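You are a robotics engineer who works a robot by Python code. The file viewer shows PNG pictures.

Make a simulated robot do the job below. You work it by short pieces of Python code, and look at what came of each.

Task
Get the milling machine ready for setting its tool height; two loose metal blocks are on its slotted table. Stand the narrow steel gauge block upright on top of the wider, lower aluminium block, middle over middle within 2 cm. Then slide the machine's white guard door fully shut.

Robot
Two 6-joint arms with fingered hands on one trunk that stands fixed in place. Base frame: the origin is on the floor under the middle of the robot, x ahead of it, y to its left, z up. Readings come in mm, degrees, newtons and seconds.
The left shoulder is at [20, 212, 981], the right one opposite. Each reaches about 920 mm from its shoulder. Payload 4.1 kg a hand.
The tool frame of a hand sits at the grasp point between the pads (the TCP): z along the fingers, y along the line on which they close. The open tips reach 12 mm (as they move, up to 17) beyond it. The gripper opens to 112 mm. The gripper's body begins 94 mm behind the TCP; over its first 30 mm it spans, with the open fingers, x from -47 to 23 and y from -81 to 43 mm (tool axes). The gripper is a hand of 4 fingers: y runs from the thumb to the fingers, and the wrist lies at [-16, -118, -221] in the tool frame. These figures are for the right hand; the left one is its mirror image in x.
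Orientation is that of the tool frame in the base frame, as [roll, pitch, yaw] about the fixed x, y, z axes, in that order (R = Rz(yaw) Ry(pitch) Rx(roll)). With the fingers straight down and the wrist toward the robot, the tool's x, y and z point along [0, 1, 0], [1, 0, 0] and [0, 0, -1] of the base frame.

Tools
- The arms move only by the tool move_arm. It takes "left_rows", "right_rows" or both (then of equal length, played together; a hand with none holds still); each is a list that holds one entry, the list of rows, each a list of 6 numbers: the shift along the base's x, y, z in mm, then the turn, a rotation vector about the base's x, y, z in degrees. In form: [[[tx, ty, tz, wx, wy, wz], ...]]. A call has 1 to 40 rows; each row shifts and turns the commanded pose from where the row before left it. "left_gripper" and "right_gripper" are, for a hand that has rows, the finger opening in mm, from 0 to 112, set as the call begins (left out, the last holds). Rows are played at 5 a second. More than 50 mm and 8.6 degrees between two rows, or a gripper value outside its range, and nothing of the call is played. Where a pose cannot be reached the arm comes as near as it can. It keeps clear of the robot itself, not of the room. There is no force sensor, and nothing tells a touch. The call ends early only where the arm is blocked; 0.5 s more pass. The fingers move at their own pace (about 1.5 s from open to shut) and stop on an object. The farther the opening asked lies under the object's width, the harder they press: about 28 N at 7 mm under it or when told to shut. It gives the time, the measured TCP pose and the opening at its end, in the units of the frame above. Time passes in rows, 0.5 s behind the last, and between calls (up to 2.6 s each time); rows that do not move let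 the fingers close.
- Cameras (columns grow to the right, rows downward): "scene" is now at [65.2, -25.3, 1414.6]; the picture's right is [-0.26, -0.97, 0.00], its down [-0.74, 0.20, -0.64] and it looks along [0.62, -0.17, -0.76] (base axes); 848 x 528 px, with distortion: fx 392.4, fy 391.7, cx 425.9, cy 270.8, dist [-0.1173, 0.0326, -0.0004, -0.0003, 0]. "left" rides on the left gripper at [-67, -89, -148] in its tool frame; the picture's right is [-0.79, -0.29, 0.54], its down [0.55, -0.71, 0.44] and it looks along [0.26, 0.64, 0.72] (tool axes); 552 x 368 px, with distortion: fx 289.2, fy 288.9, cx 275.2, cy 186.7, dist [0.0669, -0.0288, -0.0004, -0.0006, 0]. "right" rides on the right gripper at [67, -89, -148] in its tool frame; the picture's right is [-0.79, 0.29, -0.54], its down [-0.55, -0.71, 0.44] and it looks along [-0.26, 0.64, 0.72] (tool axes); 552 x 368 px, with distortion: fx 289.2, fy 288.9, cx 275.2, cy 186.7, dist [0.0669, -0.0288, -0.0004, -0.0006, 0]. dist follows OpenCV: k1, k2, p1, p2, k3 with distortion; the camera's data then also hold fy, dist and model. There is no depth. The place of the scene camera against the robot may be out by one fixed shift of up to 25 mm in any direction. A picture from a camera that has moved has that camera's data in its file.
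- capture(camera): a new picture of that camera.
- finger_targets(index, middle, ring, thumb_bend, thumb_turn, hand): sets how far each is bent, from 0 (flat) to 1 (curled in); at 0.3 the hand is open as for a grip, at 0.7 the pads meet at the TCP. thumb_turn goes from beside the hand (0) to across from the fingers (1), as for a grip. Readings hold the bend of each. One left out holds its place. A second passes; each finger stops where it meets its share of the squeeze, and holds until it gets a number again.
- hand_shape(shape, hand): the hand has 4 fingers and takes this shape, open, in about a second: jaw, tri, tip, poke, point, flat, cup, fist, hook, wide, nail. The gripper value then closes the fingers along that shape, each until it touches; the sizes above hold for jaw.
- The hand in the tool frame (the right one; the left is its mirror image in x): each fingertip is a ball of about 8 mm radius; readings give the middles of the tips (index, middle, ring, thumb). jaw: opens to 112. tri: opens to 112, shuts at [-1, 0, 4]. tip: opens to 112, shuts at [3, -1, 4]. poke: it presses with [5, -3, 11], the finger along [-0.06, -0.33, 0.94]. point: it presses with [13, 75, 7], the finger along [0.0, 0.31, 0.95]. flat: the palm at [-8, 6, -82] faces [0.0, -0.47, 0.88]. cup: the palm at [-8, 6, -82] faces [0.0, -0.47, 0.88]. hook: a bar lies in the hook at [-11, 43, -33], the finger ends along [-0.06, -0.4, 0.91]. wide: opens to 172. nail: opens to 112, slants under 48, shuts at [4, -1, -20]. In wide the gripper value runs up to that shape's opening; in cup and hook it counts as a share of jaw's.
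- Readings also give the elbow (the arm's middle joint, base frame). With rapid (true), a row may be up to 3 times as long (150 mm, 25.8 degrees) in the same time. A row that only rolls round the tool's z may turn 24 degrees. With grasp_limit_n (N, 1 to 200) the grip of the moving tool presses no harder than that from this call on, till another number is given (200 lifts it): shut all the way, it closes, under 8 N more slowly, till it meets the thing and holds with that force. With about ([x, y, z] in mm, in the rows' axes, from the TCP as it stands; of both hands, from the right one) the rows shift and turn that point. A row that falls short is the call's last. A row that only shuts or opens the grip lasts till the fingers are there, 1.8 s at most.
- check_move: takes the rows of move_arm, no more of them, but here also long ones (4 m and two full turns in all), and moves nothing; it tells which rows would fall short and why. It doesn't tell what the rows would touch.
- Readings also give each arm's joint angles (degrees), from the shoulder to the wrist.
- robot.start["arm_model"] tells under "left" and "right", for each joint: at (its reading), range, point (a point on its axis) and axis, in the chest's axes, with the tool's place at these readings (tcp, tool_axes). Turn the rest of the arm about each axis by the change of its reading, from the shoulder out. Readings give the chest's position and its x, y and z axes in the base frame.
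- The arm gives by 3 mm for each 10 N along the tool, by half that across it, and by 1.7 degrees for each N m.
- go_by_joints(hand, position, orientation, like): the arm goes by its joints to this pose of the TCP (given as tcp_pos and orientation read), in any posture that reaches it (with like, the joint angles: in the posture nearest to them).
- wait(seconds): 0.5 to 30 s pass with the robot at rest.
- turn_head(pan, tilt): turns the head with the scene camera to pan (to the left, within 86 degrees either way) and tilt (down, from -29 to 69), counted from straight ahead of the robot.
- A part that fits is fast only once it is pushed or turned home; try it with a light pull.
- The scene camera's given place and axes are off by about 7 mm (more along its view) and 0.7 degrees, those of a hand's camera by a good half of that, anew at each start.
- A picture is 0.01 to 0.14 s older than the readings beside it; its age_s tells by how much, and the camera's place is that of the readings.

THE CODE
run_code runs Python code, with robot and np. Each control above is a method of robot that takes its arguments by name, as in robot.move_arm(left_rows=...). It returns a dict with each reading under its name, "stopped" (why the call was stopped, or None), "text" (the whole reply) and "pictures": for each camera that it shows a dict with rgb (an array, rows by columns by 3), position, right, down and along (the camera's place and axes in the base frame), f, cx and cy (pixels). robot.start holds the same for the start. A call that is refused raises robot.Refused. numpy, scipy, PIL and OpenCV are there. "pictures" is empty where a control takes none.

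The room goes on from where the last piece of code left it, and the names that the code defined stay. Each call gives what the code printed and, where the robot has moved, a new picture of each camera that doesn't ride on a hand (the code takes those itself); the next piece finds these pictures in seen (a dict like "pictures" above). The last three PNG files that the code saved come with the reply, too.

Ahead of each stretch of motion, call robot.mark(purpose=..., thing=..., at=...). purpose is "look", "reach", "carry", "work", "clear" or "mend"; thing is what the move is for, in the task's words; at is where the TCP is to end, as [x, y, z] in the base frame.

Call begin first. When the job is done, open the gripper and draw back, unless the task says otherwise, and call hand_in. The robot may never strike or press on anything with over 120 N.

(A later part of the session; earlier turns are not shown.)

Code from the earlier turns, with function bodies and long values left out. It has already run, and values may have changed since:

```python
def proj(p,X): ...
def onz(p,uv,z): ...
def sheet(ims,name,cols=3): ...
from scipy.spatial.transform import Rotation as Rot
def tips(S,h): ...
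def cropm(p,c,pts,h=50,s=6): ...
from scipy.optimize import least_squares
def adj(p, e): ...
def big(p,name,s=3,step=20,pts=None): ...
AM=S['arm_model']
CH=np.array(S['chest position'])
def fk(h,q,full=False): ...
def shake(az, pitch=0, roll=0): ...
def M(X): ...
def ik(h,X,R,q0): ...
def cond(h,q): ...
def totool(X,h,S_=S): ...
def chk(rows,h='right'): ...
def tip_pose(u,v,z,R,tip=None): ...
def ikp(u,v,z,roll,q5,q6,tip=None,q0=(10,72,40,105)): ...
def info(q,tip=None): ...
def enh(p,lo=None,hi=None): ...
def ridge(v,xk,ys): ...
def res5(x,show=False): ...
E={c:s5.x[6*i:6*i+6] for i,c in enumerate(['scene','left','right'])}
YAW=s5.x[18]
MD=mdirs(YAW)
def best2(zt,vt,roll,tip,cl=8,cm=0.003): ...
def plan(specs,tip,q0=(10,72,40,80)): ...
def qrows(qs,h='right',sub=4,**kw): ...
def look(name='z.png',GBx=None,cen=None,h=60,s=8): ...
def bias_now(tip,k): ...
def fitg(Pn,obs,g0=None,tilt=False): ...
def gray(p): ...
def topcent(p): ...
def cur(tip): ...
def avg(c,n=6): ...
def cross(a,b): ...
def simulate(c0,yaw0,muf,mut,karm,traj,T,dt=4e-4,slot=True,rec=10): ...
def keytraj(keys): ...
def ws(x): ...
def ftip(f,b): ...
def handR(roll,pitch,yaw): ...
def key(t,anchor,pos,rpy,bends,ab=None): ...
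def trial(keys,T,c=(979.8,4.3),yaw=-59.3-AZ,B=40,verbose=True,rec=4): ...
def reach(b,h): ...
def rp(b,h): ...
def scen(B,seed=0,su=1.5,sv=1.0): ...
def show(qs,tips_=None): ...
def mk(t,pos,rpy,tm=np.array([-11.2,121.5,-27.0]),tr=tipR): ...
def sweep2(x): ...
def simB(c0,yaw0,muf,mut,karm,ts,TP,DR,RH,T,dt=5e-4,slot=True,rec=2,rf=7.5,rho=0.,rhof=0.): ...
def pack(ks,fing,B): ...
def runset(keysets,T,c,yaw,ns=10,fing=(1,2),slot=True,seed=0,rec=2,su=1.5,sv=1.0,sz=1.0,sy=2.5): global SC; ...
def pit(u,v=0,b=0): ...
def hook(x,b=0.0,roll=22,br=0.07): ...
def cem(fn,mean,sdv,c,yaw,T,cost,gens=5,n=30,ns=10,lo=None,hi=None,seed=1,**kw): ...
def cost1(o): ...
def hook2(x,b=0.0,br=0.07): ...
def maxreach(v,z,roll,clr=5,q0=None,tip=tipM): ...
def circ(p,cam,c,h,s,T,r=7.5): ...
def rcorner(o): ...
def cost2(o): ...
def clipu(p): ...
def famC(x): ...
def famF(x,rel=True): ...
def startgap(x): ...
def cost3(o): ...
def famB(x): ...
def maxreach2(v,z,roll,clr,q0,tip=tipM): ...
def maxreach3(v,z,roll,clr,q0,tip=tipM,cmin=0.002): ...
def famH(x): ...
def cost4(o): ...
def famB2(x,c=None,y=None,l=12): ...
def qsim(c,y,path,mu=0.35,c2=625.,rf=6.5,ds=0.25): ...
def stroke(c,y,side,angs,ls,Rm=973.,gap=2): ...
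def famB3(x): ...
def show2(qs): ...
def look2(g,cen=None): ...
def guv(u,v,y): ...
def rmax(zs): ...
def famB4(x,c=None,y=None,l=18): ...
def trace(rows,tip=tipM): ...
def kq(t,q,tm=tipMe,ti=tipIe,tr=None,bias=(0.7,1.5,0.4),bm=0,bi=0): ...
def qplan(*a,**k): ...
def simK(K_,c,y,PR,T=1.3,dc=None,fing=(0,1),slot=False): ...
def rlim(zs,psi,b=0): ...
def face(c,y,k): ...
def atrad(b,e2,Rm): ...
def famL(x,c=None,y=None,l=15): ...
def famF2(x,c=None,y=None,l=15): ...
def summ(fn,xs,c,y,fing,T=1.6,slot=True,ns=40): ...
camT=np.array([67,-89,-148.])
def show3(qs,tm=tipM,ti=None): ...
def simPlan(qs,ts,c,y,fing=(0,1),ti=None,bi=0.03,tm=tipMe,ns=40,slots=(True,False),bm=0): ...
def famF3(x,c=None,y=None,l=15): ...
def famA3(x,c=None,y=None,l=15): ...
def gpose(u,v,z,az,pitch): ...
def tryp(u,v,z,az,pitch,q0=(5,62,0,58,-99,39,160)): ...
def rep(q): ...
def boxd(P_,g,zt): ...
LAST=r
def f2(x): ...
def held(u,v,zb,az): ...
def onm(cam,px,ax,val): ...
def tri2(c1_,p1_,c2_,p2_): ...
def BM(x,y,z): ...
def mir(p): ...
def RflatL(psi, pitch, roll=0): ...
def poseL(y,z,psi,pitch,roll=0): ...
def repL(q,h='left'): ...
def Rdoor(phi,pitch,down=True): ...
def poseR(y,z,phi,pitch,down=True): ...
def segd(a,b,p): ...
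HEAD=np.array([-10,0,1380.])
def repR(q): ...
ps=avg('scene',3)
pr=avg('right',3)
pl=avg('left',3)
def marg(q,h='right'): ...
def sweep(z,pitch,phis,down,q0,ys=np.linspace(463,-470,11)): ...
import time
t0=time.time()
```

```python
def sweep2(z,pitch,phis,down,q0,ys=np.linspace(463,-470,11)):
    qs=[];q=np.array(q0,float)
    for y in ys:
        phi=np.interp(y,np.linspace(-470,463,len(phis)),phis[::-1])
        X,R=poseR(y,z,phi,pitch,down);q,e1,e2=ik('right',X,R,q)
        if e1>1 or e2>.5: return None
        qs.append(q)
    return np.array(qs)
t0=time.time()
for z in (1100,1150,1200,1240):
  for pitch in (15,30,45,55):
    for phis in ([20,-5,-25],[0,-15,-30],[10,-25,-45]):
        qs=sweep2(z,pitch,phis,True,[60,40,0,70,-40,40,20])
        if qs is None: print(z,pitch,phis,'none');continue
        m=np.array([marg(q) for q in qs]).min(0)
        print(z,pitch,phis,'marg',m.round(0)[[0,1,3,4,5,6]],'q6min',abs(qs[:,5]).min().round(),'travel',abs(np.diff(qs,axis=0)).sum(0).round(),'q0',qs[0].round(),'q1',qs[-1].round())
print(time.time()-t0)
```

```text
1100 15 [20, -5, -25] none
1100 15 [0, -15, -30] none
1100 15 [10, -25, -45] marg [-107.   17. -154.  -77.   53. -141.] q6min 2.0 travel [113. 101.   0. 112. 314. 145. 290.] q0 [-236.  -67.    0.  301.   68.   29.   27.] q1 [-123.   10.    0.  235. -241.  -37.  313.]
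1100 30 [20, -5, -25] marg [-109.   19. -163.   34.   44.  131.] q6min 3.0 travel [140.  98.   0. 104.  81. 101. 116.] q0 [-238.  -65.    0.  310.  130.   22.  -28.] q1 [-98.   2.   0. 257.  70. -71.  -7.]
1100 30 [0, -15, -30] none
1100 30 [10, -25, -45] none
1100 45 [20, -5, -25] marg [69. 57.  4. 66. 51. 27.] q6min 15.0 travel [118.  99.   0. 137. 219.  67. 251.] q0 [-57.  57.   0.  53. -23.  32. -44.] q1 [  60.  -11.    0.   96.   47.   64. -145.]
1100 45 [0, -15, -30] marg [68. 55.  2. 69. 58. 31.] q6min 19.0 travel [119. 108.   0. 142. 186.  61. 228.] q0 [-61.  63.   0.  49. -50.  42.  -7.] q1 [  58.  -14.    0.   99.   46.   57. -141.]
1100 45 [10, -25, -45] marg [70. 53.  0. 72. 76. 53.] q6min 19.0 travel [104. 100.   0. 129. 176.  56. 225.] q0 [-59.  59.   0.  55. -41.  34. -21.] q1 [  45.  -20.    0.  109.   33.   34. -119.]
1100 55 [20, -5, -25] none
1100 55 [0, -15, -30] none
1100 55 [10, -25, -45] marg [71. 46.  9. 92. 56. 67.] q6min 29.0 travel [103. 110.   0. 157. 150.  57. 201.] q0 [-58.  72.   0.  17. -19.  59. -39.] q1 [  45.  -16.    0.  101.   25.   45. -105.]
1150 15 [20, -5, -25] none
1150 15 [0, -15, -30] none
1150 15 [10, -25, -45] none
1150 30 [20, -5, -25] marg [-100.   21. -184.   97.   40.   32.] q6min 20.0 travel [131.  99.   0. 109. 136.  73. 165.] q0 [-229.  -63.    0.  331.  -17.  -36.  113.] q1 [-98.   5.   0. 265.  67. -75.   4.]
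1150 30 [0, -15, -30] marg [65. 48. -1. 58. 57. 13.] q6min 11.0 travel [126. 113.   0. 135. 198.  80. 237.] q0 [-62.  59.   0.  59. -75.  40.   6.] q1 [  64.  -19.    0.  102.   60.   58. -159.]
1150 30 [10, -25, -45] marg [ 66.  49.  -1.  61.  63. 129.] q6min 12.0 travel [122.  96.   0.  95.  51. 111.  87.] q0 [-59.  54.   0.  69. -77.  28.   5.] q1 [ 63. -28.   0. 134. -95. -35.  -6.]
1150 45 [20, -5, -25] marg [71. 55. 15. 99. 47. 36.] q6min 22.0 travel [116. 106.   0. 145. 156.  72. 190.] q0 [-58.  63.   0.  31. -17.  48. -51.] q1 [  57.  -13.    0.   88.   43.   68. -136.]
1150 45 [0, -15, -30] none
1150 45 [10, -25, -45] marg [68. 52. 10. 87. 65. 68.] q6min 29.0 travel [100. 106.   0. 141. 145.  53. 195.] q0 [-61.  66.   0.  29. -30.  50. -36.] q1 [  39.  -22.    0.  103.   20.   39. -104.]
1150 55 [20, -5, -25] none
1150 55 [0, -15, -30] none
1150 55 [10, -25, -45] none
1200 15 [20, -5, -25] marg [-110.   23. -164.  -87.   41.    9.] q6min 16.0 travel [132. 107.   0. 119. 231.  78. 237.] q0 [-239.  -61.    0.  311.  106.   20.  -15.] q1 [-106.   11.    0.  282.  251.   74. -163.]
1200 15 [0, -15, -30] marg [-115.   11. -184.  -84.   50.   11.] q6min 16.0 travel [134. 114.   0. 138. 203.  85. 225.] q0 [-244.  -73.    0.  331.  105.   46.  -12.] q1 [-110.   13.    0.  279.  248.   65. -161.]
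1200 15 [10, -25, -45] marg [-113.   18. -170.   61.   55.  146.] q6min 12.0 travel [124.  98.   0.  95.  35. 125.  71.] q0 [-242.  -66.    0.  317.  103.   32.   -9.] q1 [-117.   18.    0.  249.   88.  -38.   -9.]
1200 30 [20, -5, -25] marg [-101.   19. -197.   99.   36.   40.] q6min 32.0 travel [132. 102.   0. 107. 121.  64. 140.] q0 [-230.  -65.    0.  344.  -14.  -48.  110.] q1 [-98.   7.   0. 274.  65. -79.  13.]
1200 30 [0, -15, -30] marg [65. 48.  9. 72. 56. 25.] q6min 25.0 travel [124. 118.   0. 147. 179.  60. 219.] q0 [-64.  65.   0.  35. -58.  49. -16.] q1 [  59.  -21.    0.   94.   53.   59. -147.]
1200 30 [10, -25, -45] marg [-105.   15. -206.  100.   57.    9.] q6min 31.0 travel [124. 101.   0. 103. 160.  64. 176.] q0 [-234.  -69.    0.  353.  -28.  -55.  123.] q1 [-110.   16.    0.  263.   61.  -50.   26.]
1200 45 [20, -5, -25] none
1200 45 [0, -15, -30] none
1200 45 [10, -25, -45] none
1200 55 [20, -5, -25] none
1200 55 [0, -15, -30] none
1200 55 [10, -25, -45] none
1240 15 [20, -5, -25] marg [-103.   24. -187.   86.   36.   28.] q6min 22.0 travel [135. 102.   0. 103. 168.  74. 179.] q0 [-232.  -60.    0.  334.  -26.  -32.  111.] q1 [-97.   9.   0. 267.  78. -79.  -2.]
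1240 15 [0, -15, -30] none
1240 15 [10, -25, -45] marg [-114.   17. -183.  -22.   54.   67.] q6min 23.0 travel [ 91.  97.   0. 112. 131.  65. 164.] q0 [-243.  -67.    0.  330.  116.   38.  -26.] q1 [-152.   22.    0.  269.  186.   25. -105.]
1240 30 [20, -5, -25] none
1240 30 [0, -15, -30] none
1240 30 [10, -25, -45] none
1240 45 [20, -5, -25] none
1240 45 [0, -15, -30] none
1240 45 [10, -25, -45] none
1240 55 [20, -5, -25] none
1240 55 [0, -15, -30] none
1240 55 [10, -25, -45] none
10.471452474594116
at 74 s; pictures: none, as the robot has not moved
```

```python
FREE=[0,1,3,4,5,6]
def angs(R,down=False):
    Rm_=MD@R;zt=Rm_[:,2];yt=Rm_[:,1]*(-1 if down else 1)
    phi=np.degrees(np.arctan2(yt[0],-yt[1]));f=np.array([np.cos(np.radians(phi)),np.sin(np.radians(phi)),0])
    return phi,np.degrees(np.arctan2(-zt[2],zt@f)),np.degrees(np.arcsin(yt[2]))
def ikb(h,X,R,q0):
    q0=np.array(q0,float);rg=np.array(AM[h]['range'],float)
    def f(v):
        q=q0.copy();q[FREE]=v;x,r=fk(h,q)
        return np.r_[x-X,200*Rot.from_matrix(r@R.T).as_rotvec(),0.002*(v-q0[FREE])]
    o=least_squares(f,np.clip(q0[FREE],rg[FREE,0]+.1,rg[FREE,1]-.1),bounds=(rg[FREE,0],rg[FREE,1]));q=q0.copy();q[FREE]=o.x
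    return q,np.linalg.norm(o.fun[:3]),np.degrees(np.linalg.norm(o.fun[3:6])/200)
# tabulate margins over (y,phi,pitch) for thumb-up at a few heights
t0=time.time()
for z in (1170,1200):
    print('z',z)
    for y,seed in ((463,[-55,60,0,50,-70,70,100]),(280,[-45,30,0,100,-70,60,130]),(0,[-20,0,0,135,-80,60,160]),(-200,[0,-10,0,140,-80,80,160]),(-465,[20,0,0,120,-80,80,160])):
        out=[]
        for pitch in (25,35,45):
            s=f' y{y} p{pitch}: '
            for phi in {463:(45,55,65,75),280:(30,45,55,65),0:(10,25,40,50),-200:(0,10,25,40),-465:(-20,-10,0,10)}[y]:
                X,R=poseR(y,z,phi,pitch,False);q,e1,e2=ik('right',X,R,seed)
                s+=f'| f{phi} '+(f'q4 {q[3]:.0f} q5 {q[4]:.0f} q6 {q[5]:.0f} q7 {q[6]:.0f} ' if e1<1 and e2<.5 else 'x ')
            print(s)
print(time.time()-t0)
```

```text
z 1170
 y463 p25: | f45 q4 37 q5 -78 q6 78 q7 162 | f55 q4 63 q5 -84 q6 65 q7 172 | f65 q4 75 q5 -91 q6 52 q7 176 | f75 q4 82 q5 -99 q6 40 q7 178 
 y463 p35: | f45 x | f55 q4 39 q5 -69 q6 72 q7 147 | f65 q4 59 q5 -73 q6 58 q7 151 | f75 q4 69 q5 -75 q6 46 q7 150 
 y463 p45: | f45 x | f55 x | f65 x | f75 q4 45 q5 -57 q6 59 q7 122 
 y280 p25: | f30 q4 92 q5 -79 q6 86 q7 193 | f45 q4 107 q5 -89 q6 71 q7 194 | f55 q4 114 q5 -98 q6 61 q7 194 | f65 q4 118 q5 -109 q6 50 q7 195 
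 y280 p35: | f30 q4 83 q5 -70 q6 88 q7 178 | f45 q4 98 q5 -77 q6 72 q7 177 | f55 q4 105 q5 -83 q6 61 q7 175 | f65 q4 110 q5 -90 q6 50 q7 173 
 y280 p45: | f30 q4 70 q5 -63 q6 93 q7 163 | f45 q4 86 q5 -67 q6 77 q7 160 | f55 q4 94 q5 -70 q6 66 q7 157 | f65 q4 100 q5 -73 q6 55 q7 152 
 y0 p25: | f10 q4 130 q5 -71 q6 96 q7 208 | f25 q4 140 q5 -83 q6 84 q7 202 | f40 q4 147 q5 -96 q6 68 q7 196 | f50 q4 149 q5 -107 q6 54 q7 192 
 y0 p35: | f10 q4 123 q5 -65 q6 96 q7 195 | f25 q4 132 q5 -74 q6 84 q7 188 | f40 q4 139 q5 -83 q6 69 q7 180 | f50 q4 142 q5 -89 q6 57 q7 173 
 y0 p45: | f10 q4 115 q5 -59 q6 97 q7 183 | f25 q4 124 q5 -65 q6 86 q7 175 | f40 q4 130 q5 -71 q6 73 q7 165 | f50 q4 133 q5 -75 q6 62 q7 157 
 y-200 p25: | f0 q4 148 q5 -78 q6 97 q7 203 | f10 q4 152 q5 -85 q6 88 q7 195 | f25 q4 155 q5 -98 q6 65 q7 183 | f40 q4 150 q5 -141 q6 13 q7 198 
 y-200 p35: | f0 q4 140 q5 -71 q6 97 q7 190 | f10 q4 144 q5 -76 q6 89 q7 182 | f25 q4 147 q5 -83 q6 71 q7 169 | f40 q4 147 q5 -86 q6 44 q7 152 
 y-200 p45: | f0 q4 132 q5 -64 q6 98 q7 179 | f10 q4 135 q5 -68 q6 91 q7 171 | f25 q4 139 q5 -73 q6 77 q7 156 | f40 q4 139 q5 -73 q6 58 q7 138 
 y-465 p25: | f-20 q4 144 q5 -106 q6 63 q7 193 | f-10 q4 144 q5 -123 q6 38 q7 196 | f0 q4 124 q5 -224 q6 1 q7 287 | f10 x 
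 y-465 p35: | f-20 q4 137 q5 -91 q6 68 q7 176 | f-10 q4 138 q5 -96 q6 50 q7 170 | f0 q4 138 q5 -104 q6 25 q7 166 | f10 x 
 y-465 p45: | f-20 q4 128 q5 -80 q6 74 q7 161 | f-10 q4 130 q5 -81 q6 60 q7 152 | f0 q4 130 q5 -80 q6 44 q7 141 | f10 q4 129 q5 -71 q6 29 q7 124 
z 1200
 y463 p25: | f45 x | f55 q4 55 q5 -80 q6 66 q7 164 | f65 q4 69 q5 -86 q6 53 q7 168 | f75 q4 77 q5 -92 q6 41 q7 170 
 y463 p35: | f45 x | f55 x | f65 q4 49 q5 -68 q6 62 q7 142 | f75 q4 61 q5 -69 q6 49 q7 141 
 y463 p45: | f45 x | f55 x | f65 x | f75 x 
 y280 p25: | f30 q4 87 q5 -78 q6 88 q7 187 | f45 q4 102 q5 -87 q6 72 q7 188 | f55 q4 109 q5 -94 q6 61 q7 188 | f65 q4 114 q5 -103 q6 49 q7 188 
 y280 p35: | f30 q4 76 q5 -70 q6 90 q7 173 | f45 q4 92 q5 -75 q6 74 q7 171 | f55 q4 100 q5 -80 q6 63 q7 169 | f65 q4 105 q5 -84 q6 51 q7 166 
 y280 p45: | f30 q4 62 q5 -63 q6 96 q7 157 | f45 q4 80 q5 -65 q6 79 q7 155 | f55 q4 88 q5 -67 q6 69 q7 151 | f65 q4 94 q5 -69 q6 58 q7 146 
 y0 p25: | f10 q4 126 q5 -72 q6 98 q7 202 | f25 q4 135 q5 -81 q6 86 q7 196 | f40 q4 142 q5 -92 q6 69 q7 189 | f50 q4 144 q5 -100 q6 55 q7 184 
 y0 p35: | f10 q4 118 q5 -65 q6 99 q7 190 | f25 q4 127 q5 -72 q6 87 q7 183 | f40 q4 134 q5 -79 q6 72 q7 174 | f50 q4 136 q5 -83 q6 59 q7 166 
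 y0 p45: | f10 q4 109 q5 -59 q6 101 q7 178 | f25 q4 118 q5 -65 q6 89 q7 170 | f40 q4 125 q5 -69 q6 76 q7 159 | f50 q4 127 q5 -71 q6 66 q7 151 
 y-200 p25: | f0 q4 143 q5 -77 q6 99 q7 197 | f10 q4 146 q5 -83 q6 90 q7 190 | f25 q4 149 q5 -92 q6 69 q7 177 | f40 q4 148 q5 -101 q6 32 q7 166 
 y-200 p35: | f0 q4 135 q5 -70 q6 100 q7 185 | f10 q4 138 q5 -75 q6 92 q7 177 | f25 q4 141 q5 -80 q6 76 q7 163 | f40 q4 141 q5 -80 q6 51 q7 146 
 y-200 p45: | f0 q4 126 q5 -64 q6 101 q7 174 | f10 q4 130 q5 -67 q6 94 q7 166 | f25 q4 133 q5 -71 q6 81 q7 152 | f40 q4 133 q5 -69 q6 64 q7 134 
 y-465 p25: | f-20 q4 139 q5 -101 q6 67 q7 186 | f-10 q4 140 q5 -110 q6 43 q7 184 | f0 x | f10 x 
 y-465 p35: | f-20 q4 131 q5 -88 q6 72 q7 170 | f-10 q4 133 q5 -90 q6 55 q7 162 | f0 q4 133 q5 -90 q6 34 q7 153 | f10 q4 129 q5 -124 q6 -8 q7 177 
 y-465 p45: | f-20 q4 122 q5 -78 q6 78 q7 156 | f-10 q4 124 q5 -78 q6 66 q7 147 | f0 q4 125 q5 -75 q6 51 q7 135 | f10 q4 123 q5 -65 q6 37 q7 118 
5.127208232879639
at 74 s; pictures: none, as the robot has not moved
```

```python
found=[]
def scan(n,v,d=0):
    if isinstance(v,dict):
        if 'rgb' in v and 'along' in v:
            found.append((n,v));return
        if d<3:
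            for k,w in v.items(): scan(f'{n}[{k}]',w,d+1)
    elif isinstance(v,(list,tuple)) and d<3 and len(v)<200:
        for k,w in enumerate(v): scan(f'{n}[{k}]',w,d+1)
for n,v in list(globals().items()):
    if n!='found' and not n.startswith('__'): scan(n,v)
scan('start',robot.start)
seenk={}
for n,v in found:
    key=(v['rgb'].shape,tuple(np.round(v['along'],1)))
    seenk.setdefault(key,[]).append(n)
for k,v in seenk.items(): print(k,v[:4])
```

```text
((528, 848, 3), (np.float64(0.6), np.float64(-0.2), np.float64(-0.8))) ['seen[scene]', 'P[scene]', 'p', 'S[pictures][scene]']
((368, 552, 3), (np.float64(0.7), np.float64(-0.0), np.float64(-0.7))) ['P[left]', 'S[pictures][left]', 'C[left]', 'SHOTS[0][0][left]']
((368, 552, 3), (np.float64(0.5), np.float64(-0.5), np.float64(-0.7))) ['P[right]', 'S[pictures][right]', 'C[right]', 'V[right][1]']
((368, 552, 3), (np.float64(0.7), np.float64(-0.6), np.float64(-0.3))) ['pc']
((368, 552, 3), (np.float64(0.7), np.float64(-0.6), np.float64(-0.4))) ['SHOTS[0][0][right]', 'SHOTS[1][0][right]', 'P1[right]', 'c1']
((368, 552, 3), (np.float64(0.8), np.float64(-0.4), np.float64(-0.5))) ['SHOTS[2][0][right]', 'SHOTS[18][0][right]', 'SHOTS[19][0][right]', 'SHOTS[29][0][right]']
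((368, 552, 3), (np.float64(0.7), np.float64(-0.5), np.float64(-0.4))) ['SHOTS[3][0][right]', 'P4[right]']
((368, 552, 3), (np.float64(0.8), np.float64(-0.5), np.float64(-0.4))) ['SHOTS[4][0][right]', 'SHOTS[25][0][right]', 'P5[right]', 'P25[right]']
((368, 552, 3), (np.float64(0.8), np.float64(-0.4), np.float64(-0.3))) ['SHOTS[5][0][right]', 'SHOTS[6][0][right]', 'P6[right]', 'P7[right]']
((368, 552, 3), (np.float64(0.8), np.float64(-0.4), np.float64(-0.4))) ['SHOTS[7][0][right]', 'SHOTS[8][0][right]', 'SHOTS[9][0][right]', 'SHOTS[10][0][right]']
((368, 552, 3), (np.float64(0.8), np.float64(-0.3), np.float64(-0.5))) ['SHOTS[11][0][right]', 'SHOTS[12][0][right]', 'SHOTS[13][0][right]', 'SHOTS[20][0][right]']
((368, 552, 3), (np.float64(0.9), np.float64(-0.4), np.float64(-0.3))) ['SHOTS[21][0][right]', 'SHOTS[23][0][right]', 'SHOTS[26][0][right]', 'P21[right]']
((368, 552, 3), (np.float64(0.8), np.float64(-0.5), np.float64(-0.3))) ['SHOTS[22][0][right]', 'SHOTS[24][0][right]', 'P_[right]', 'P22[right]']
((368, 552, 3), (np.float64(0.4), np.float64(-0.6), np.float64(-0.7))) ['SHOTS[30][0][right]', 'P30[right]', 'GR0[0]']
((368, 552, 3), (np.float64(-0.1), np.float64(-0.7), np.float64(-0.7))) ['SHOTS[31][0][right]', 'SHOTS[32][0][right]', 'Ar', 'cr0']
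at 74 s; pictures: none, as the robot has not moved
```

```python
robot.mark(purpose="look",thing="guard door handle and the free room on the left",at=[724,-506,956])
r=robot.turn_head(pan=40,tilt=33);LAST=r
print(r['stopped'],r['head pan, tilt'],r['time_s'])
H1=avg('scene',5);big(H1,'s.png',2,40)
print({k:np.round(v,3) for k,v in H1.items() if k in('position','right','down','along')})
```

```text
None [40.0, 33.1] 76.1
{'position': array([  59.6,   75.1, 1446.4]), 'right': array([ 0.643, -0.766,  0.   ]), 'down': array([-0.418, -0.351, -0.838]), 'along': array([ 0.642,  0.538, -0.546])}
at 76 s; pictures: scene, s.png
```

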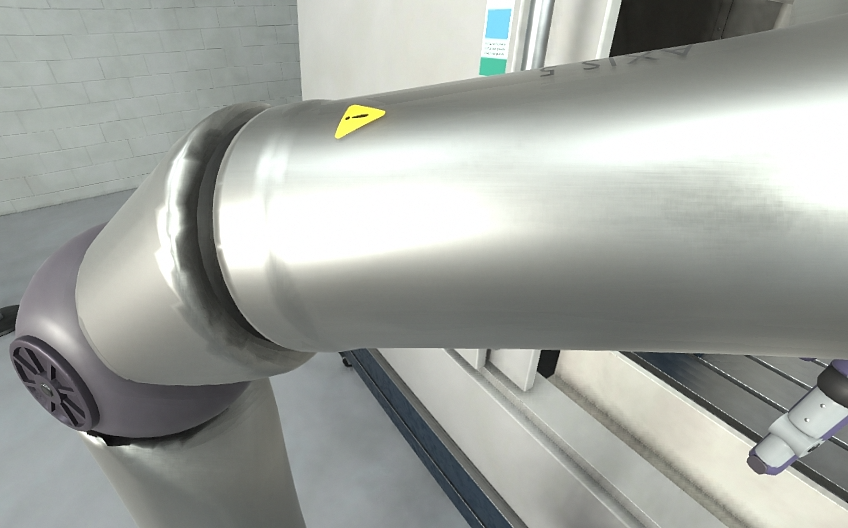

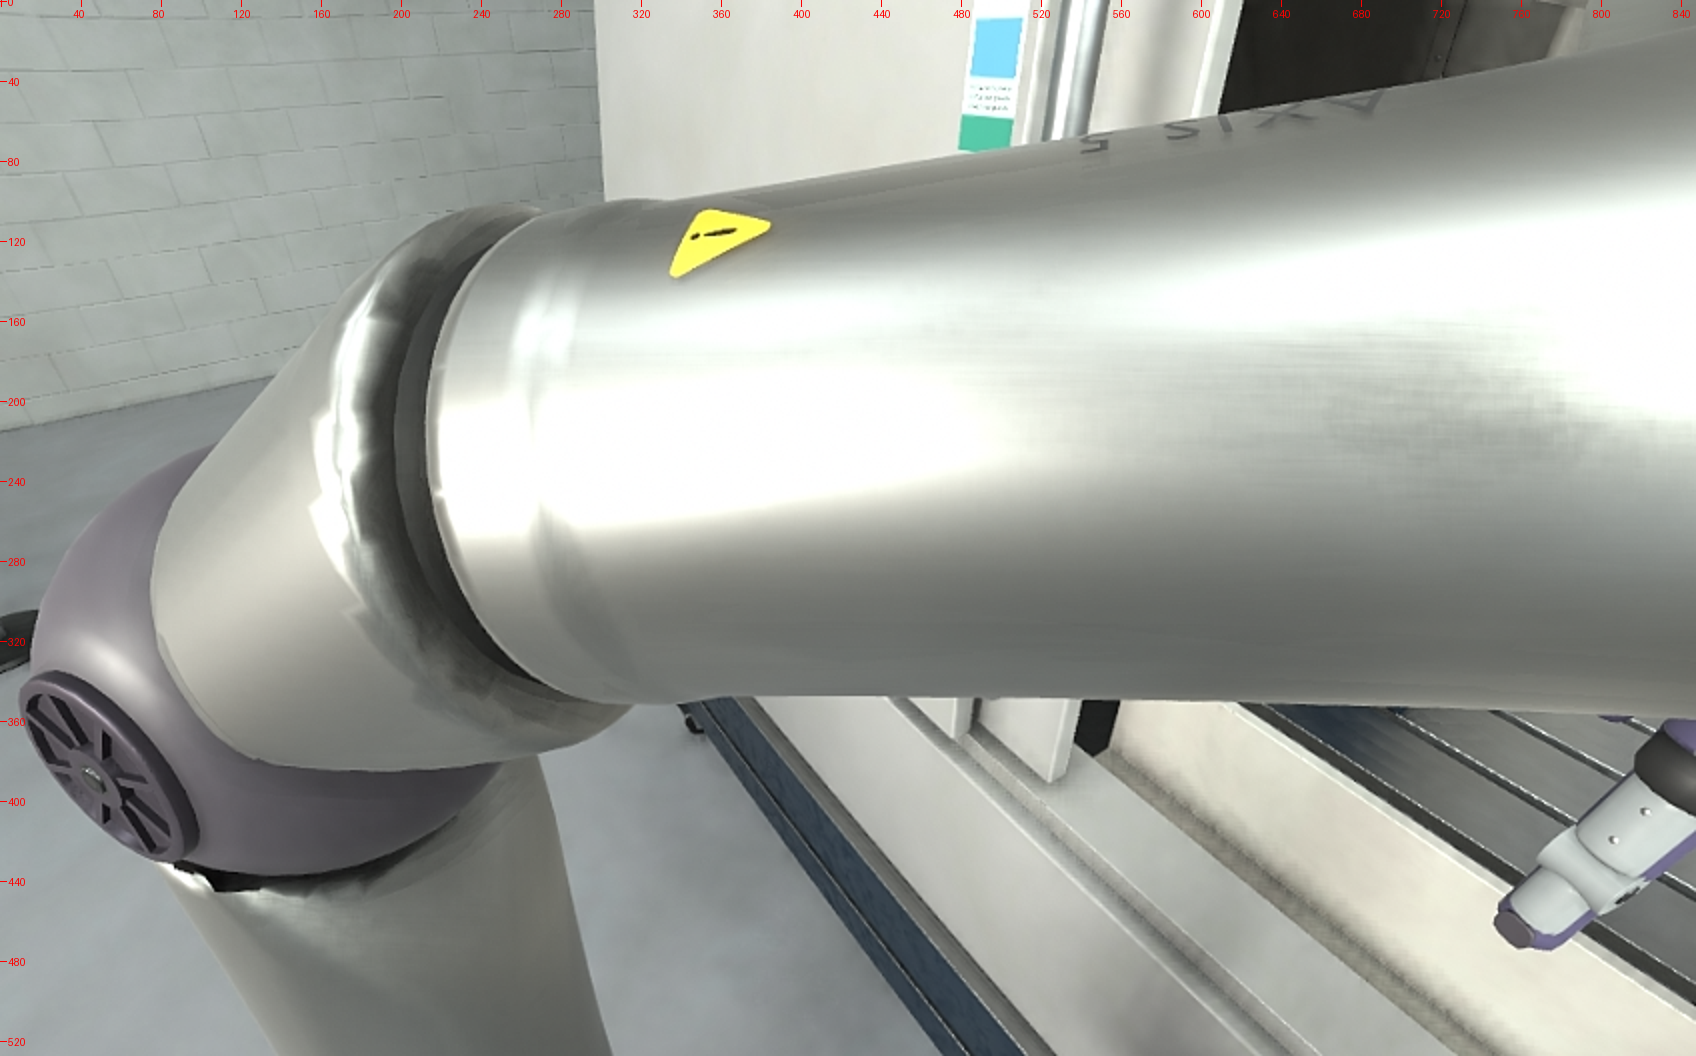

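```python
print(E)
h1=adj(H1,E['scene'])
pts=[BM(429,463,z) for z in range(1250,1500,25)]
edge=[BM(510,435,z) for z in (782,800,850,1350,1400,1450)]+[BM(536,435,z) for z in (782,850,1350,1400)]+[BM(468,545,z) for z in (790,850,1350,1400)]
a=cropm(H1,(560,50),proj(h1,pts+edge),70,6);b=cropm(H1,(510,370),proj(h1,edge),70,6);sheet([a,b],'a.png',2)
for px in ((0,320),(300,100),(345,360)): print(px,onz(h1,px,0))
QL0=np.array(LAST['left_joint angles'],float)
for q1 in (-66.8,-40,-20,0,20,40):
    q=QL0.copy();q[0]=q1;x,R,pp=fk('left',q,True)
    print(q1,'tcp',x.round(),M(x).round(),'elbow',pp[3].round(),'j6',pp[5].round(),M(pp[5]).round(),'cam',M(x+R@mir(camT)).round(),'fing',M(x+R@[0,81,0]).round())
for y,phi,p,seed in ((463,65,33,[-55,60,0,50,-70,70,150]),(280,55,42,[-45,30,0,100,-70,60,160]),(0,35,48,[-20,0,0,135,-80,60,160]),(-200,18,48,[0,-10,0,140,-80,80,160]),(-465,-10,45,[20,0,0,120,-80,80,160])):
    X,R=poseR(y,1180,phi,p,False);q,e1,e2=ik('right',X,R,seed);print(y,repR(q))
```

```text
{'scene': array([ -5.20084509,   5.30163597, -23.77491625,  -0.19426282,   0.39842018,  -0.04701139]), 'left': array([ 0.04911632,  0.83483997,  1.6194576 , -0.03400225, -0.56250567, -0.26480465]), 'right': array([-0.79291834, -1.42865378, -1.11583925, -0.21283519, -0.2143049 , -0.02529817])}
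(0, 320) [-406.1 3210.3    0. ]
(300, 100) [5511.8 8600.9    0. ]
(345, 360) [ 846.7 1298.6    0. ]
-66.8 tcp [ 319.  -24. 1249.] [ 314.   62. 1249.] elbow [  57.  254. 1350.] j6 [ 218.   39. 1470.] [ 200.   96. 1470.] cam [ 216.    9. 1397.] fing [ 394.   50. 1249.]
-40 tcp [ 428.  135. 1191.] [ 377.  244. 1191.] elbow [  92.  279. 1341.] j6 [ 345.  157. 1427.] [ 292.  243. 1427.] cam [ 333.  166. 1353.] fing [ 454.  267. 1178.]
-20 tcp [ 453.  275. 1140.] [ 364.  385. 1140.] elbow [ 108.  305. 1331.] j6 [ 396.  273. 1385.] [ 309.  368. 1385.] cam [ 365.  305. 1307.] fing [ 427.  430. 1118.]
0 tcp [ 425.  414. 1089.] [ 301.  512. 1089.] elbow [ 114.  336. 1320.] j6 [ 401.  399. 1339.] [ 281.  491. 1339.] cam [ 346.  445. 1256.] fing [ 343.  574. 1059.]
20 tcp [ 349.  536. 1045.] [ 194.  609. 1045.] elbow [ 108.  366. 1309.] j6 [ 360.  518. 1295.] [ 210.  595. 1295.] cam [ 276.  568. 1206.] fing [ 211.  680. 1009.]
40 tcp [ 232.  625. 1012.] [  58.  665. 1012.] elbow [  92.  393. 1299.] j6 [ 278.  618. 1259.] [ 104.  669. 1259.] cam [ 166.  660. 1162.] fing [ 47. 735. 974.]
463 q [-63.  57.   0.  61. -75.  57. 154.] c 0.17 head 228 elbow [ 171.    7. 1243.] j6 [ 320.  261. 1287.] M j6 [ 240.  336. 1287.] M elbow [ 163.   52. 1243.]
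280 q [-62.  33.   0.  96. -73.  65. 160.] c 0.30 head 186 elbow [ 128. -122. 1327.] j6 [ 277.  135. 1316.] M j6 [ 232.  204. 1316.] M elbow [ 156.  -84. 1327.]
0 q [-57.   3.   0. 124. -66.  80. 162.] c 0.41 head 222 elbow [  49. -297. 1344.] j6 [ 223.  -56. 1333.] M j6 [ 230.    5. 1334.] M elbow [ 125. -273. 1344.]
-200 q [-44. -17.   0. 133. -68.  86. 158.] c 0.41 head 285 elbow [ -33. -385. 1308.] j6 [ 195. -196. 1333.] M j6 [ 240. -137. 1334.] M elbow [  70. -380. 1308.]
-465 q [ 11. -24.   0. 128. -80.  62. 150.] c 0.30 head 325 elbow [-100. -312. 1320.] j6 [ 189. -383. 1325.] M j6 [ 284. -319. 1325.] M elbow [ -14. -328. 1320.]
at 76 s; pictures: a.png
```

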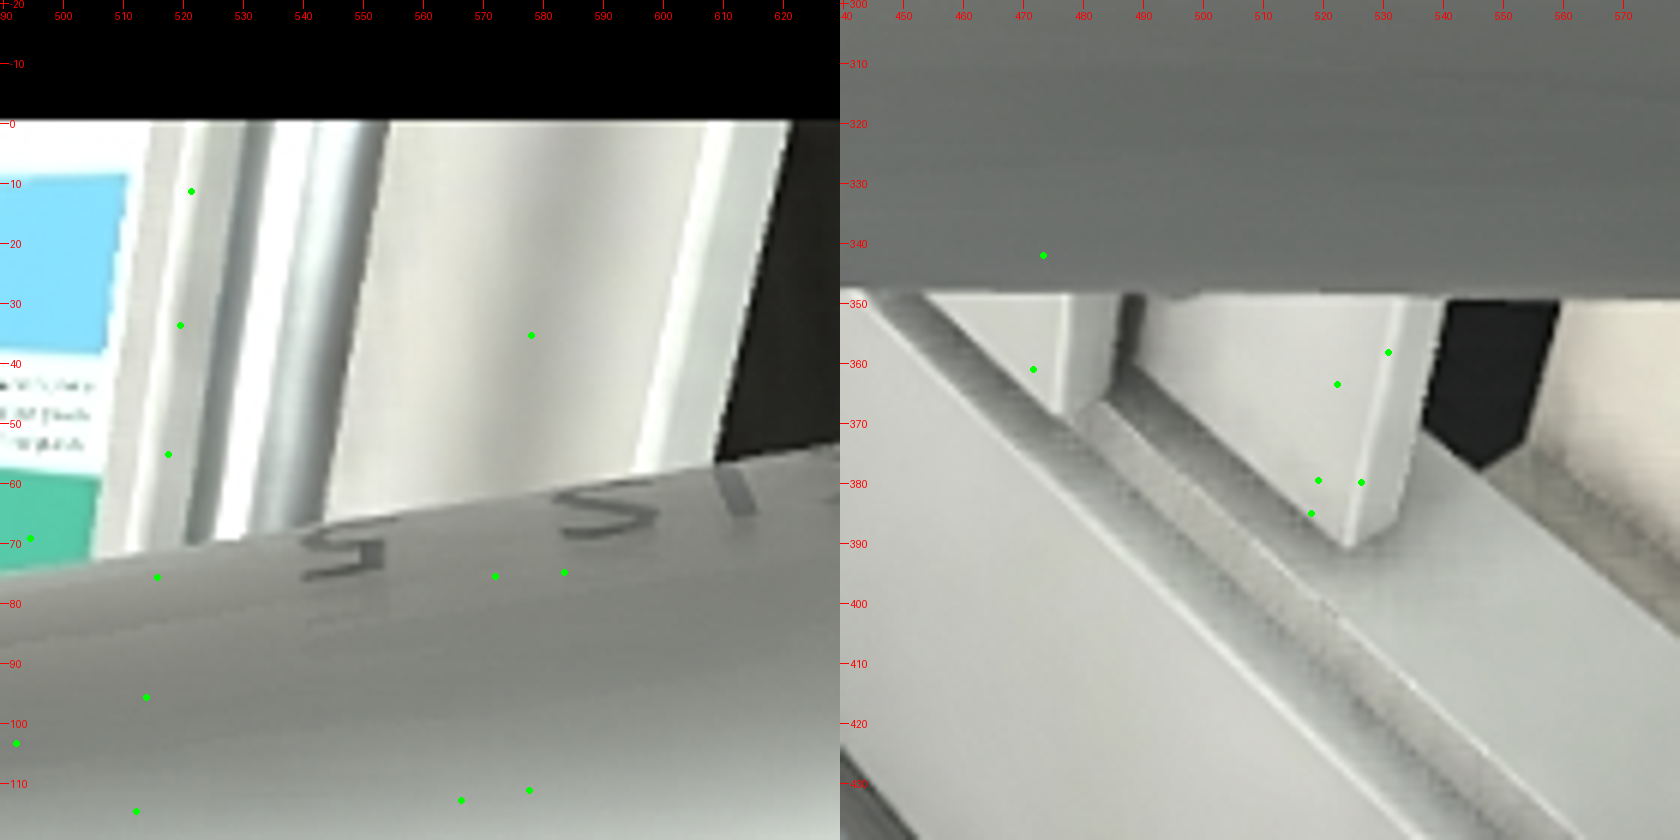

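```python
s0=adj(ps,E['scene']);Sb=s0['position']-ps['position'];print('shift in base',Sb)
def adjS(p,frac=1.0):
    e=E['scene'].copy();e[:3]*=(1-frac);q=adj(p,e);q['position']=q['position']+frac*Sb;return q
h1=adjS(H1)
tt=tips(LAST,'left')
a=cropm(H1,(560,50),proj(h1,pts+edge),70,6);b=cropm(H1,(510,370),proj(h1,edge),70,6);c=cropm(H1,(780,430),proj(h1,tt),70,6)
d=cropm(ps,(175,260),proj(s0,edge+[BM(429,463,z) for z in range(945,1300,25)]),70,6)
l0=adj(pl,E['left']);e_=cropm(pl,(190,310),proj(l0,edge+[BM(429,463,z) for z in range(945,1300,25)]),70,6)
f_=cropm(ps,(340,190),proj(s0,tt),70,6)
sheet([a,b,c,d,e_,f_],'a.png',3)
```

```text
shift in base [-17.38806655  10.01028952  14.75848893]
at 76 s; pictures: none, as the robot has not moved
```

View a.png

```text
The path a.png is not an absolute path, it should start with `/`. Maybe you meant /a.png?
```

```python
sheet([a,b,c,d],'b1.png',2);sheet([e_,f_],'b2.png',2)
import os;print(os.getcwd())
```

```text
/workdir/runs/start0
at 76 s; pictures: b1.png, b2.png
```

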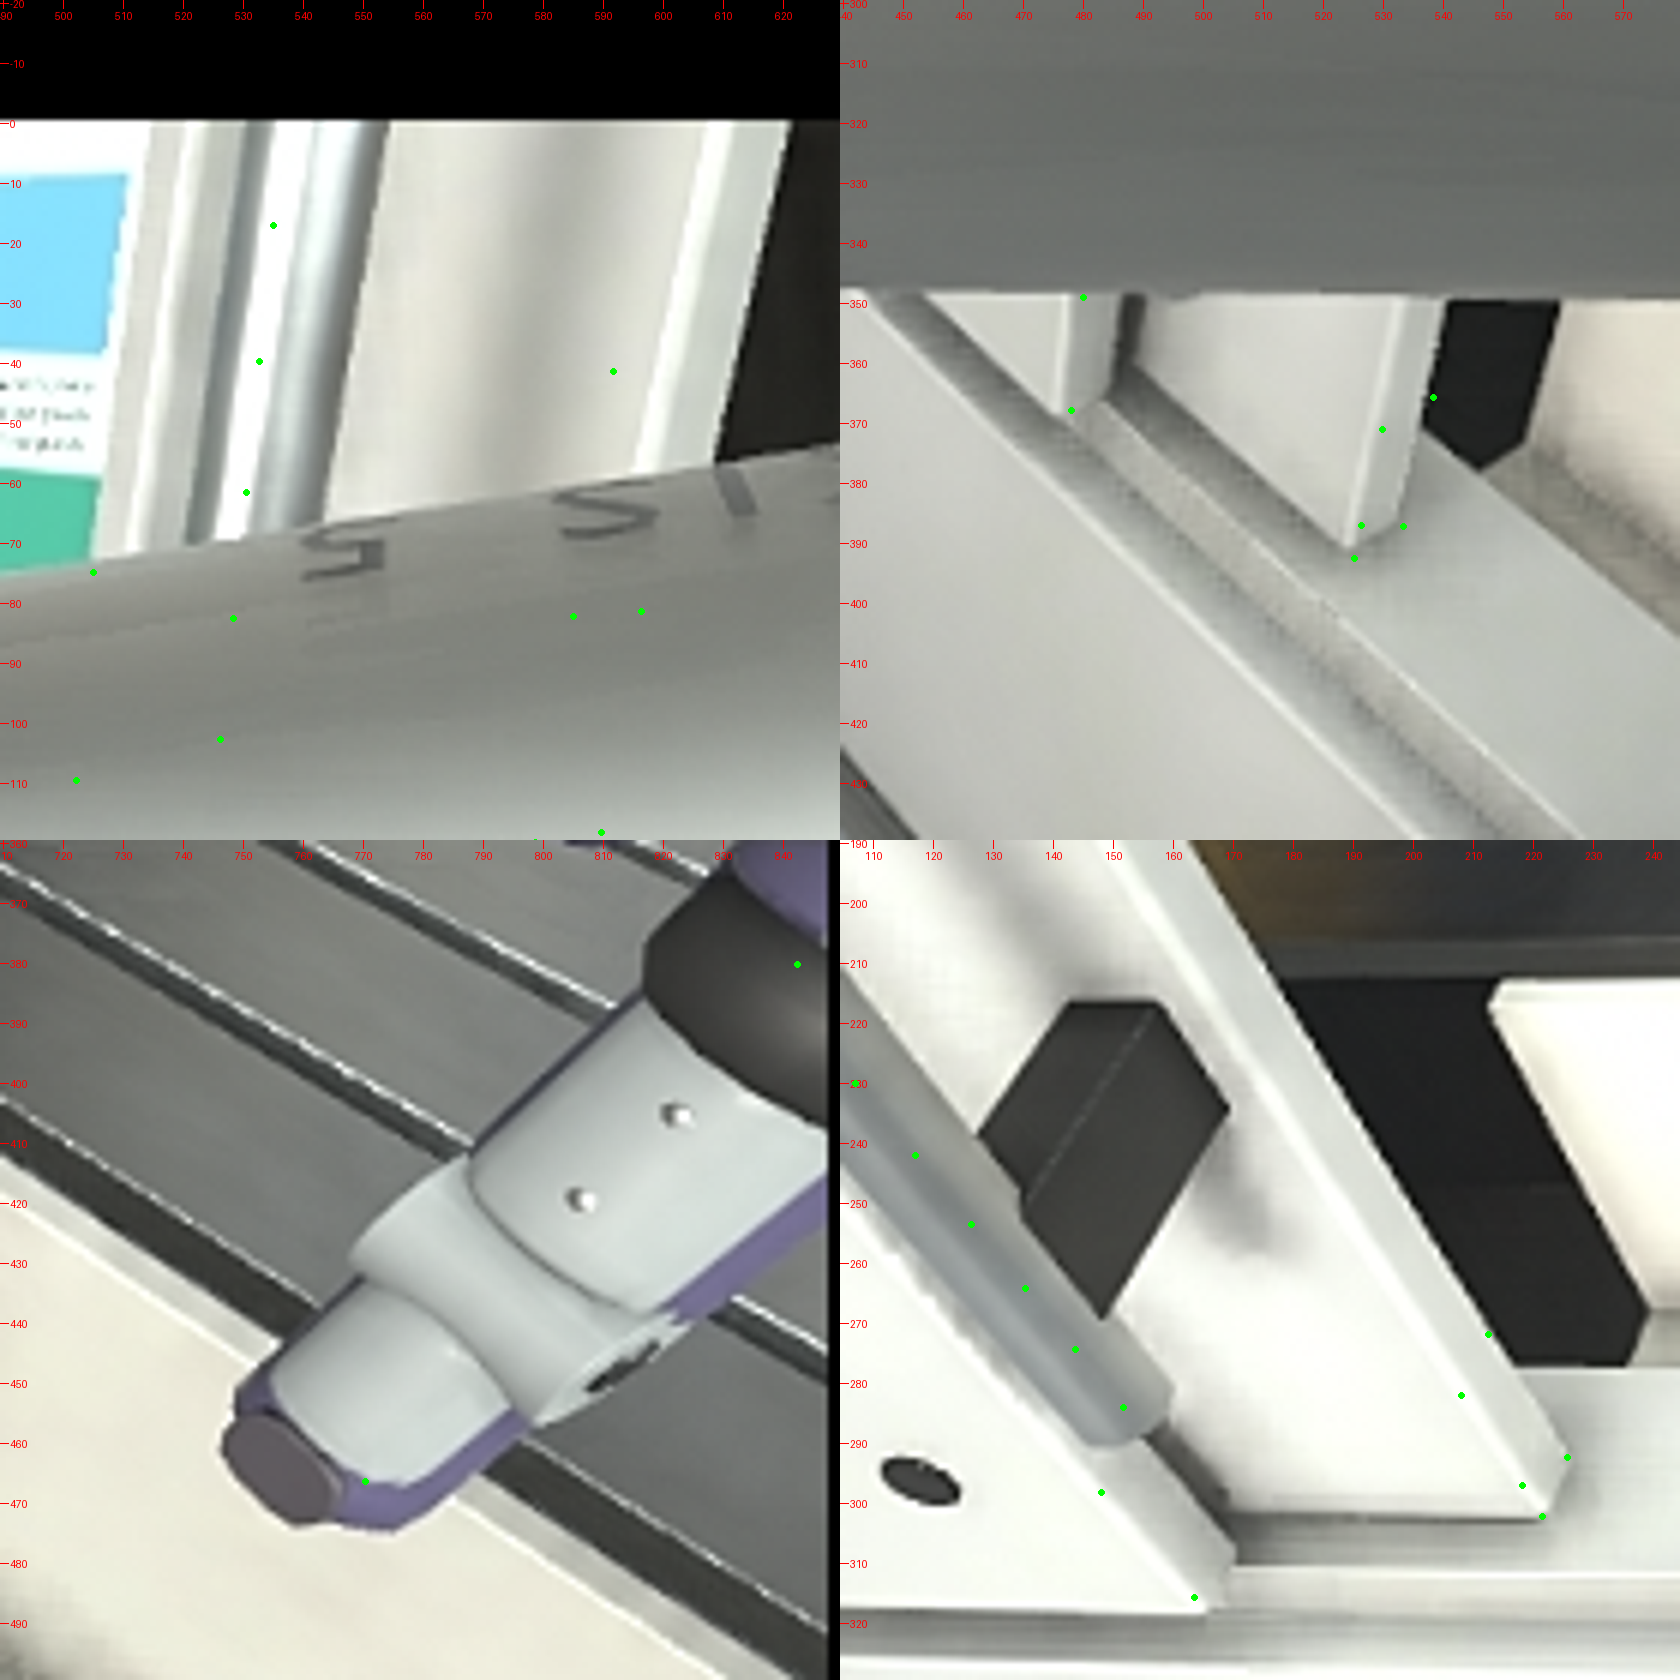

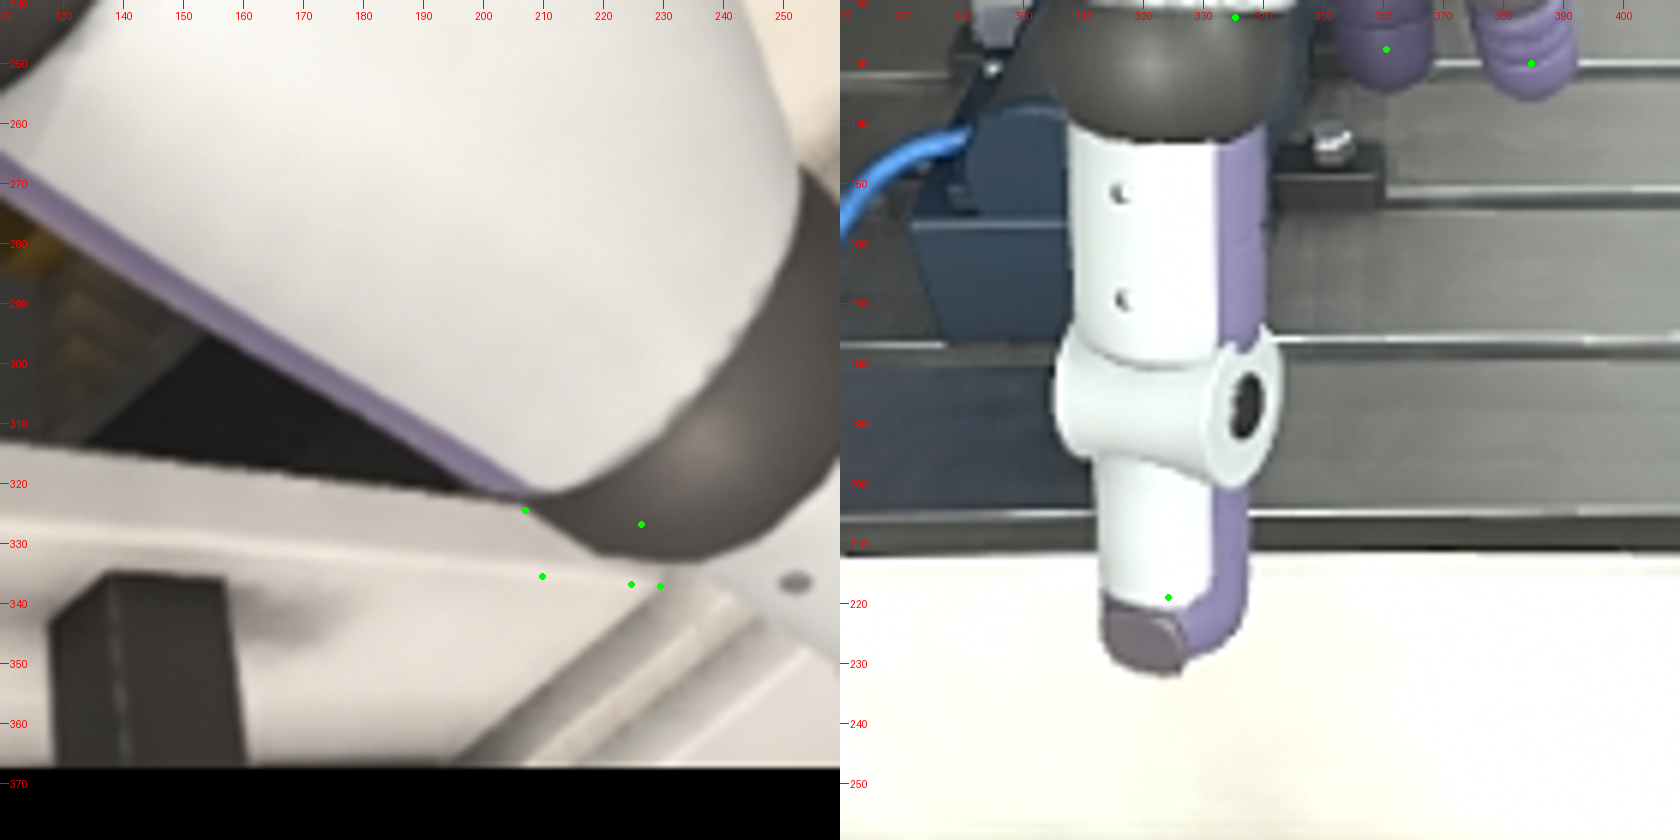

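```python
from scipy.interpolate import CubicSpline, PchipInterpolator
BX,BY,ZG=430.,460.,1180.
def doorpose(y,kn,dx=0):
    yk=[-470,-200,0,280,460]
    phi=float(CubicSpline(yk,kn[0],bc_type='natural')(y));p=float(CubicSpline(yk,kn[1],bc_type='natural')(y))
    return BM(BX+dx,y,ZG),Rdoor(phi,p,False),phi,p
def doorq(kn,ys):
    q=np.array([-63,57,0,61,-75,57,154.]);out=[]
    for y in ys:
        X,R,phi,p=doorpose(y,kn);q,e1,e2=ik('right',X,R,q);out.append(q)
        print(f'y {y:.0f} phi {phi:.0f} p {p:.0f} e {e1:.1f}',repR(q))
    return np.array(out)
KN=[[-12,15,31,48,60],[46,48,49,46,35]]
DQ=doorq(KN,np.linspace(460,-470,14))
print()
def lpts(q):
    x,R,pp=fk('left',q,True)
    loc=np.array([[a,b,c] for a in(-26,52) for b in(-73,81) for c in (12,-60)]+[mir(camT)])
    return np.vstack([x+loc@R.T,pp[3:]])
LW=[QL0,np.array([-35,-2,0,97,-33,72,43.]),np.array([25,2,0,98,-33,72,43.])]
LS=CubicSpline([0,.36,1],LW,bc_type='natural')
for s in np.linspace(0,1,11):
    q=LS(s);P_=lpts(q);Mx=P_@MD.T;x,R=fk('left',q)
    print(round(s,1),q.round(),'tcp',x.round(),'max mx',Mx[:,0].max().round(),'to bar',(np.hypot(Mx[:,0]-BX,Mx[:,1]-BY).min()-15).round(),'min base x hand',P_[:9,0].min().round(),'zmin',P_[:,2].min().round())
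```

```text
y 460 phi 60 p 35 e 0.0 q [-64.  62.   0.  50. -70.  65. 148.] c 0.13 head 243 elbow [ 170.   32. 1220.] j6 [ 318.  280. 1293.] M j6 [ 232.  354. 1294.] M elbow [ 155.   76. 1220.]
y 388 phi 55 p 40 e 0.0 q [-64.  51.   0.  67. -69.  69. 153.] c 0.22 head 200 elbow [ 156.  -19. 1270.] j6 [ 303.  236. 1310.] M j6 [ 230.  308. 1310.] M elbow [ 155.   23. 1270.]
y 317 phi 50 p 44 e 0.0 q [-64.  42.   0.  80. -67.  73. 155.] c 0.27 head 183 elbow [ 142.  -65. 1302.] j6 [ 291.  191. 1323.] M j6 [ 230.  262. 1323.] M elbow [ 154.  -25. 1302.]
y 245 phi 46 p 47 e 0.0 q [-63.  34.   0.  90. -65.  76. 157.] c 0.31 head 180 elbow [ 127. -113. 1325.] j6 [ 280.  142. 1331.] M j6 [ 232.  211. 1331.] M elbow [ 152.  -75. 1325.]
y 174 phi 42 p 49 e 0.0 q [-62.  25.   0. 101. -64.  78. 159.] c 0.35 head 184 elbow [ 110. -163. 1340.] j6 [ 266.   89. 1336.] M j6 [ 233.  157. 1336.] M elbow [ 149. -128. 1340.]
y 102 phi 37 p 49 e 0.0 q [-60.  17.   0. 110. -64.  80. 162.] c 0.38 head 196 elbow [  90. -214. 1348.] j6 [ 252.   35. 1337.] M j6 [ 234.  100. 1337.] M elbow [ 143. -182. 1348.]
y 31 phi 33 p 49 e 0.0 q [-58.   9.   0. 118. -64.  82. 164.] c 0.41 head 211 elbow [  67. -263. 1348.] j6 [ 237.  -19. 1337.] M j6 [ 234.   44. 1337.] M elbow [ 134. -236. 1348.]
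y -41 phi 28 p 49 e 0.0 q [-56.   1.   0. 124. -64.  85. 164.] c 0.43 head 229 elbow [  42. -308. 1341.] j6 [ 223.  -73. 1336.] M j6 [ 235.  -11. 1336.] M elbow [ 122. -286. 1341.]
y -112 phi 23 p 48 e 0.0 q [-52.  -7.   0. 129. -65.  87. 164.] c 0.45 head 251 elbow [  14. -346. 1329.] j6 [ 212. -125. 1335.] M j6 [ 238.  -64. 1335.] M elbow [ 105. -330. 1330.]
y -184 phi 16 p 48 e 0.0 q [-46. -14.   0. 132. -67.  89. 162.] c 0.44 head 276 elbow [ -17. -374. 1315.] j6 [ 204. -176. 1334.] M j6 [ 243. -116. 1334.] M elbow [  83. -365. 1316.]
y -255 phi 10 p 48 e 0.0 q [-37. -19.   0. 133. -70.  88. 159.] c 0.39 head 306 elbow [ -51. -386. 1304.] j6 [ 198. -227. 1332.] M j6 [ 251. -166. 1332.] M elbow [  53. -386. 1304.]
y -327 phi 3 p 47 e 0.0 q [-24. -23.   0. 133. -73.  83. 155.] c 0.35 head 334 elbow [ -84. -377. 1300.] j6 [ 195. -278. 1331.] M j6 [ 262. -217. 1331.] M elbow [  19. -386. 1300.]
y -398 phi -5 p 47 e 0.0 q [ -7. -25.   0. 131. -77.  74. 152.] c 0.32 head 344 elbow [-101. -348. 1308.] j6 [ 195. -331. 1329.] M j6 [ 276. -268. 1330.] M elbow [  -6. -362. 1308.]
y -470 phi -12 p 46 e 0.0 q [ 10. -23.   0. 127. -79.  64. 150.] c 0.32 head 326 elbow [ -92. -315. 1322.] j6 [ 197. -386. 1328.] M j6 [ 292. -320. 1328.] M elbow [  -5. -328. 1322.]

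0.0 [-67.   9.   0.  87. -33.  75.  43.] tcp [ 319.  -24. 1249.] max mx 402.0 to bar 345.0 min base x hand 211.0 zmin 1237.0
0.1 [-58.   5.   0.  90. -33.  74.  43.] tcp [ 354.   40. 1235.] max mx 414.0 to bar 260.0 min base x hand 255.0 zmin 1219.0
0.2 [-49.   2.   0.  93. -33.  73.  43.] tcp [ 376.  105. 1218.] max mx 422.0 to bar 179.0 min base x hand 290.0 zmin 1198.0
0.3 [-40.  -1.   0.  96. -33.  72.  43.] tcp [ 389.  169. 1199.] max mx 420.0 to bar 106.0 min base x hand 315.0 zmin 1175.0
0.4 [-31.  -3.   0.  98. -33.  72.  43.] tcp [ 394.  230. 1178.] max mx 410.0 to bar 56.0 min base x hand 313.0 zmin 1150.0
0.5 [-22.  -3.   0.  99. -33.  72.  43.] tcp [ 392.  287. 1155.] max mx 392.0 to bar 47.0 min base x hand 306.0 zmin 1124.0
0.6 [-13.  -3.   0.  99. -33.  71.  43.] tcp [ 384.  343. 1131.] max mx 367.0 to bar 50.0 min base x hand 295.0 zmin 1097.0
0.7 [ -4.  -3.   0.  99. -33.  71.  43.] tcp [ 370.  396. 1107.] max mx 334.0 to bar 108.0 min base x hand 280.0 zmin 1069.0
0.8 [  6.  -1.   0.  99. -33.  72.  43.] tcp [ 348.  447. 1082.] max mx 292.0 to bar 146.0 min base x hand 261.0 zmin 1039.0
0.9 [ 15.   0.   0.  99. -33.  72.  43.] tcp [ 318.  495. 1057.] max mx 248.0 to bar 174.0 min base x hand 235.0 zmin 1009.0
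1.0 [ 25.   2.   0.  98. -33.  72.  43.] tcp [ 280.  538. 1033.] max mx 218.0 to bar 220.0 min base x hand 204.0 zmin 980.0
at 76 s; pictures: none, as the robot has not moved
```

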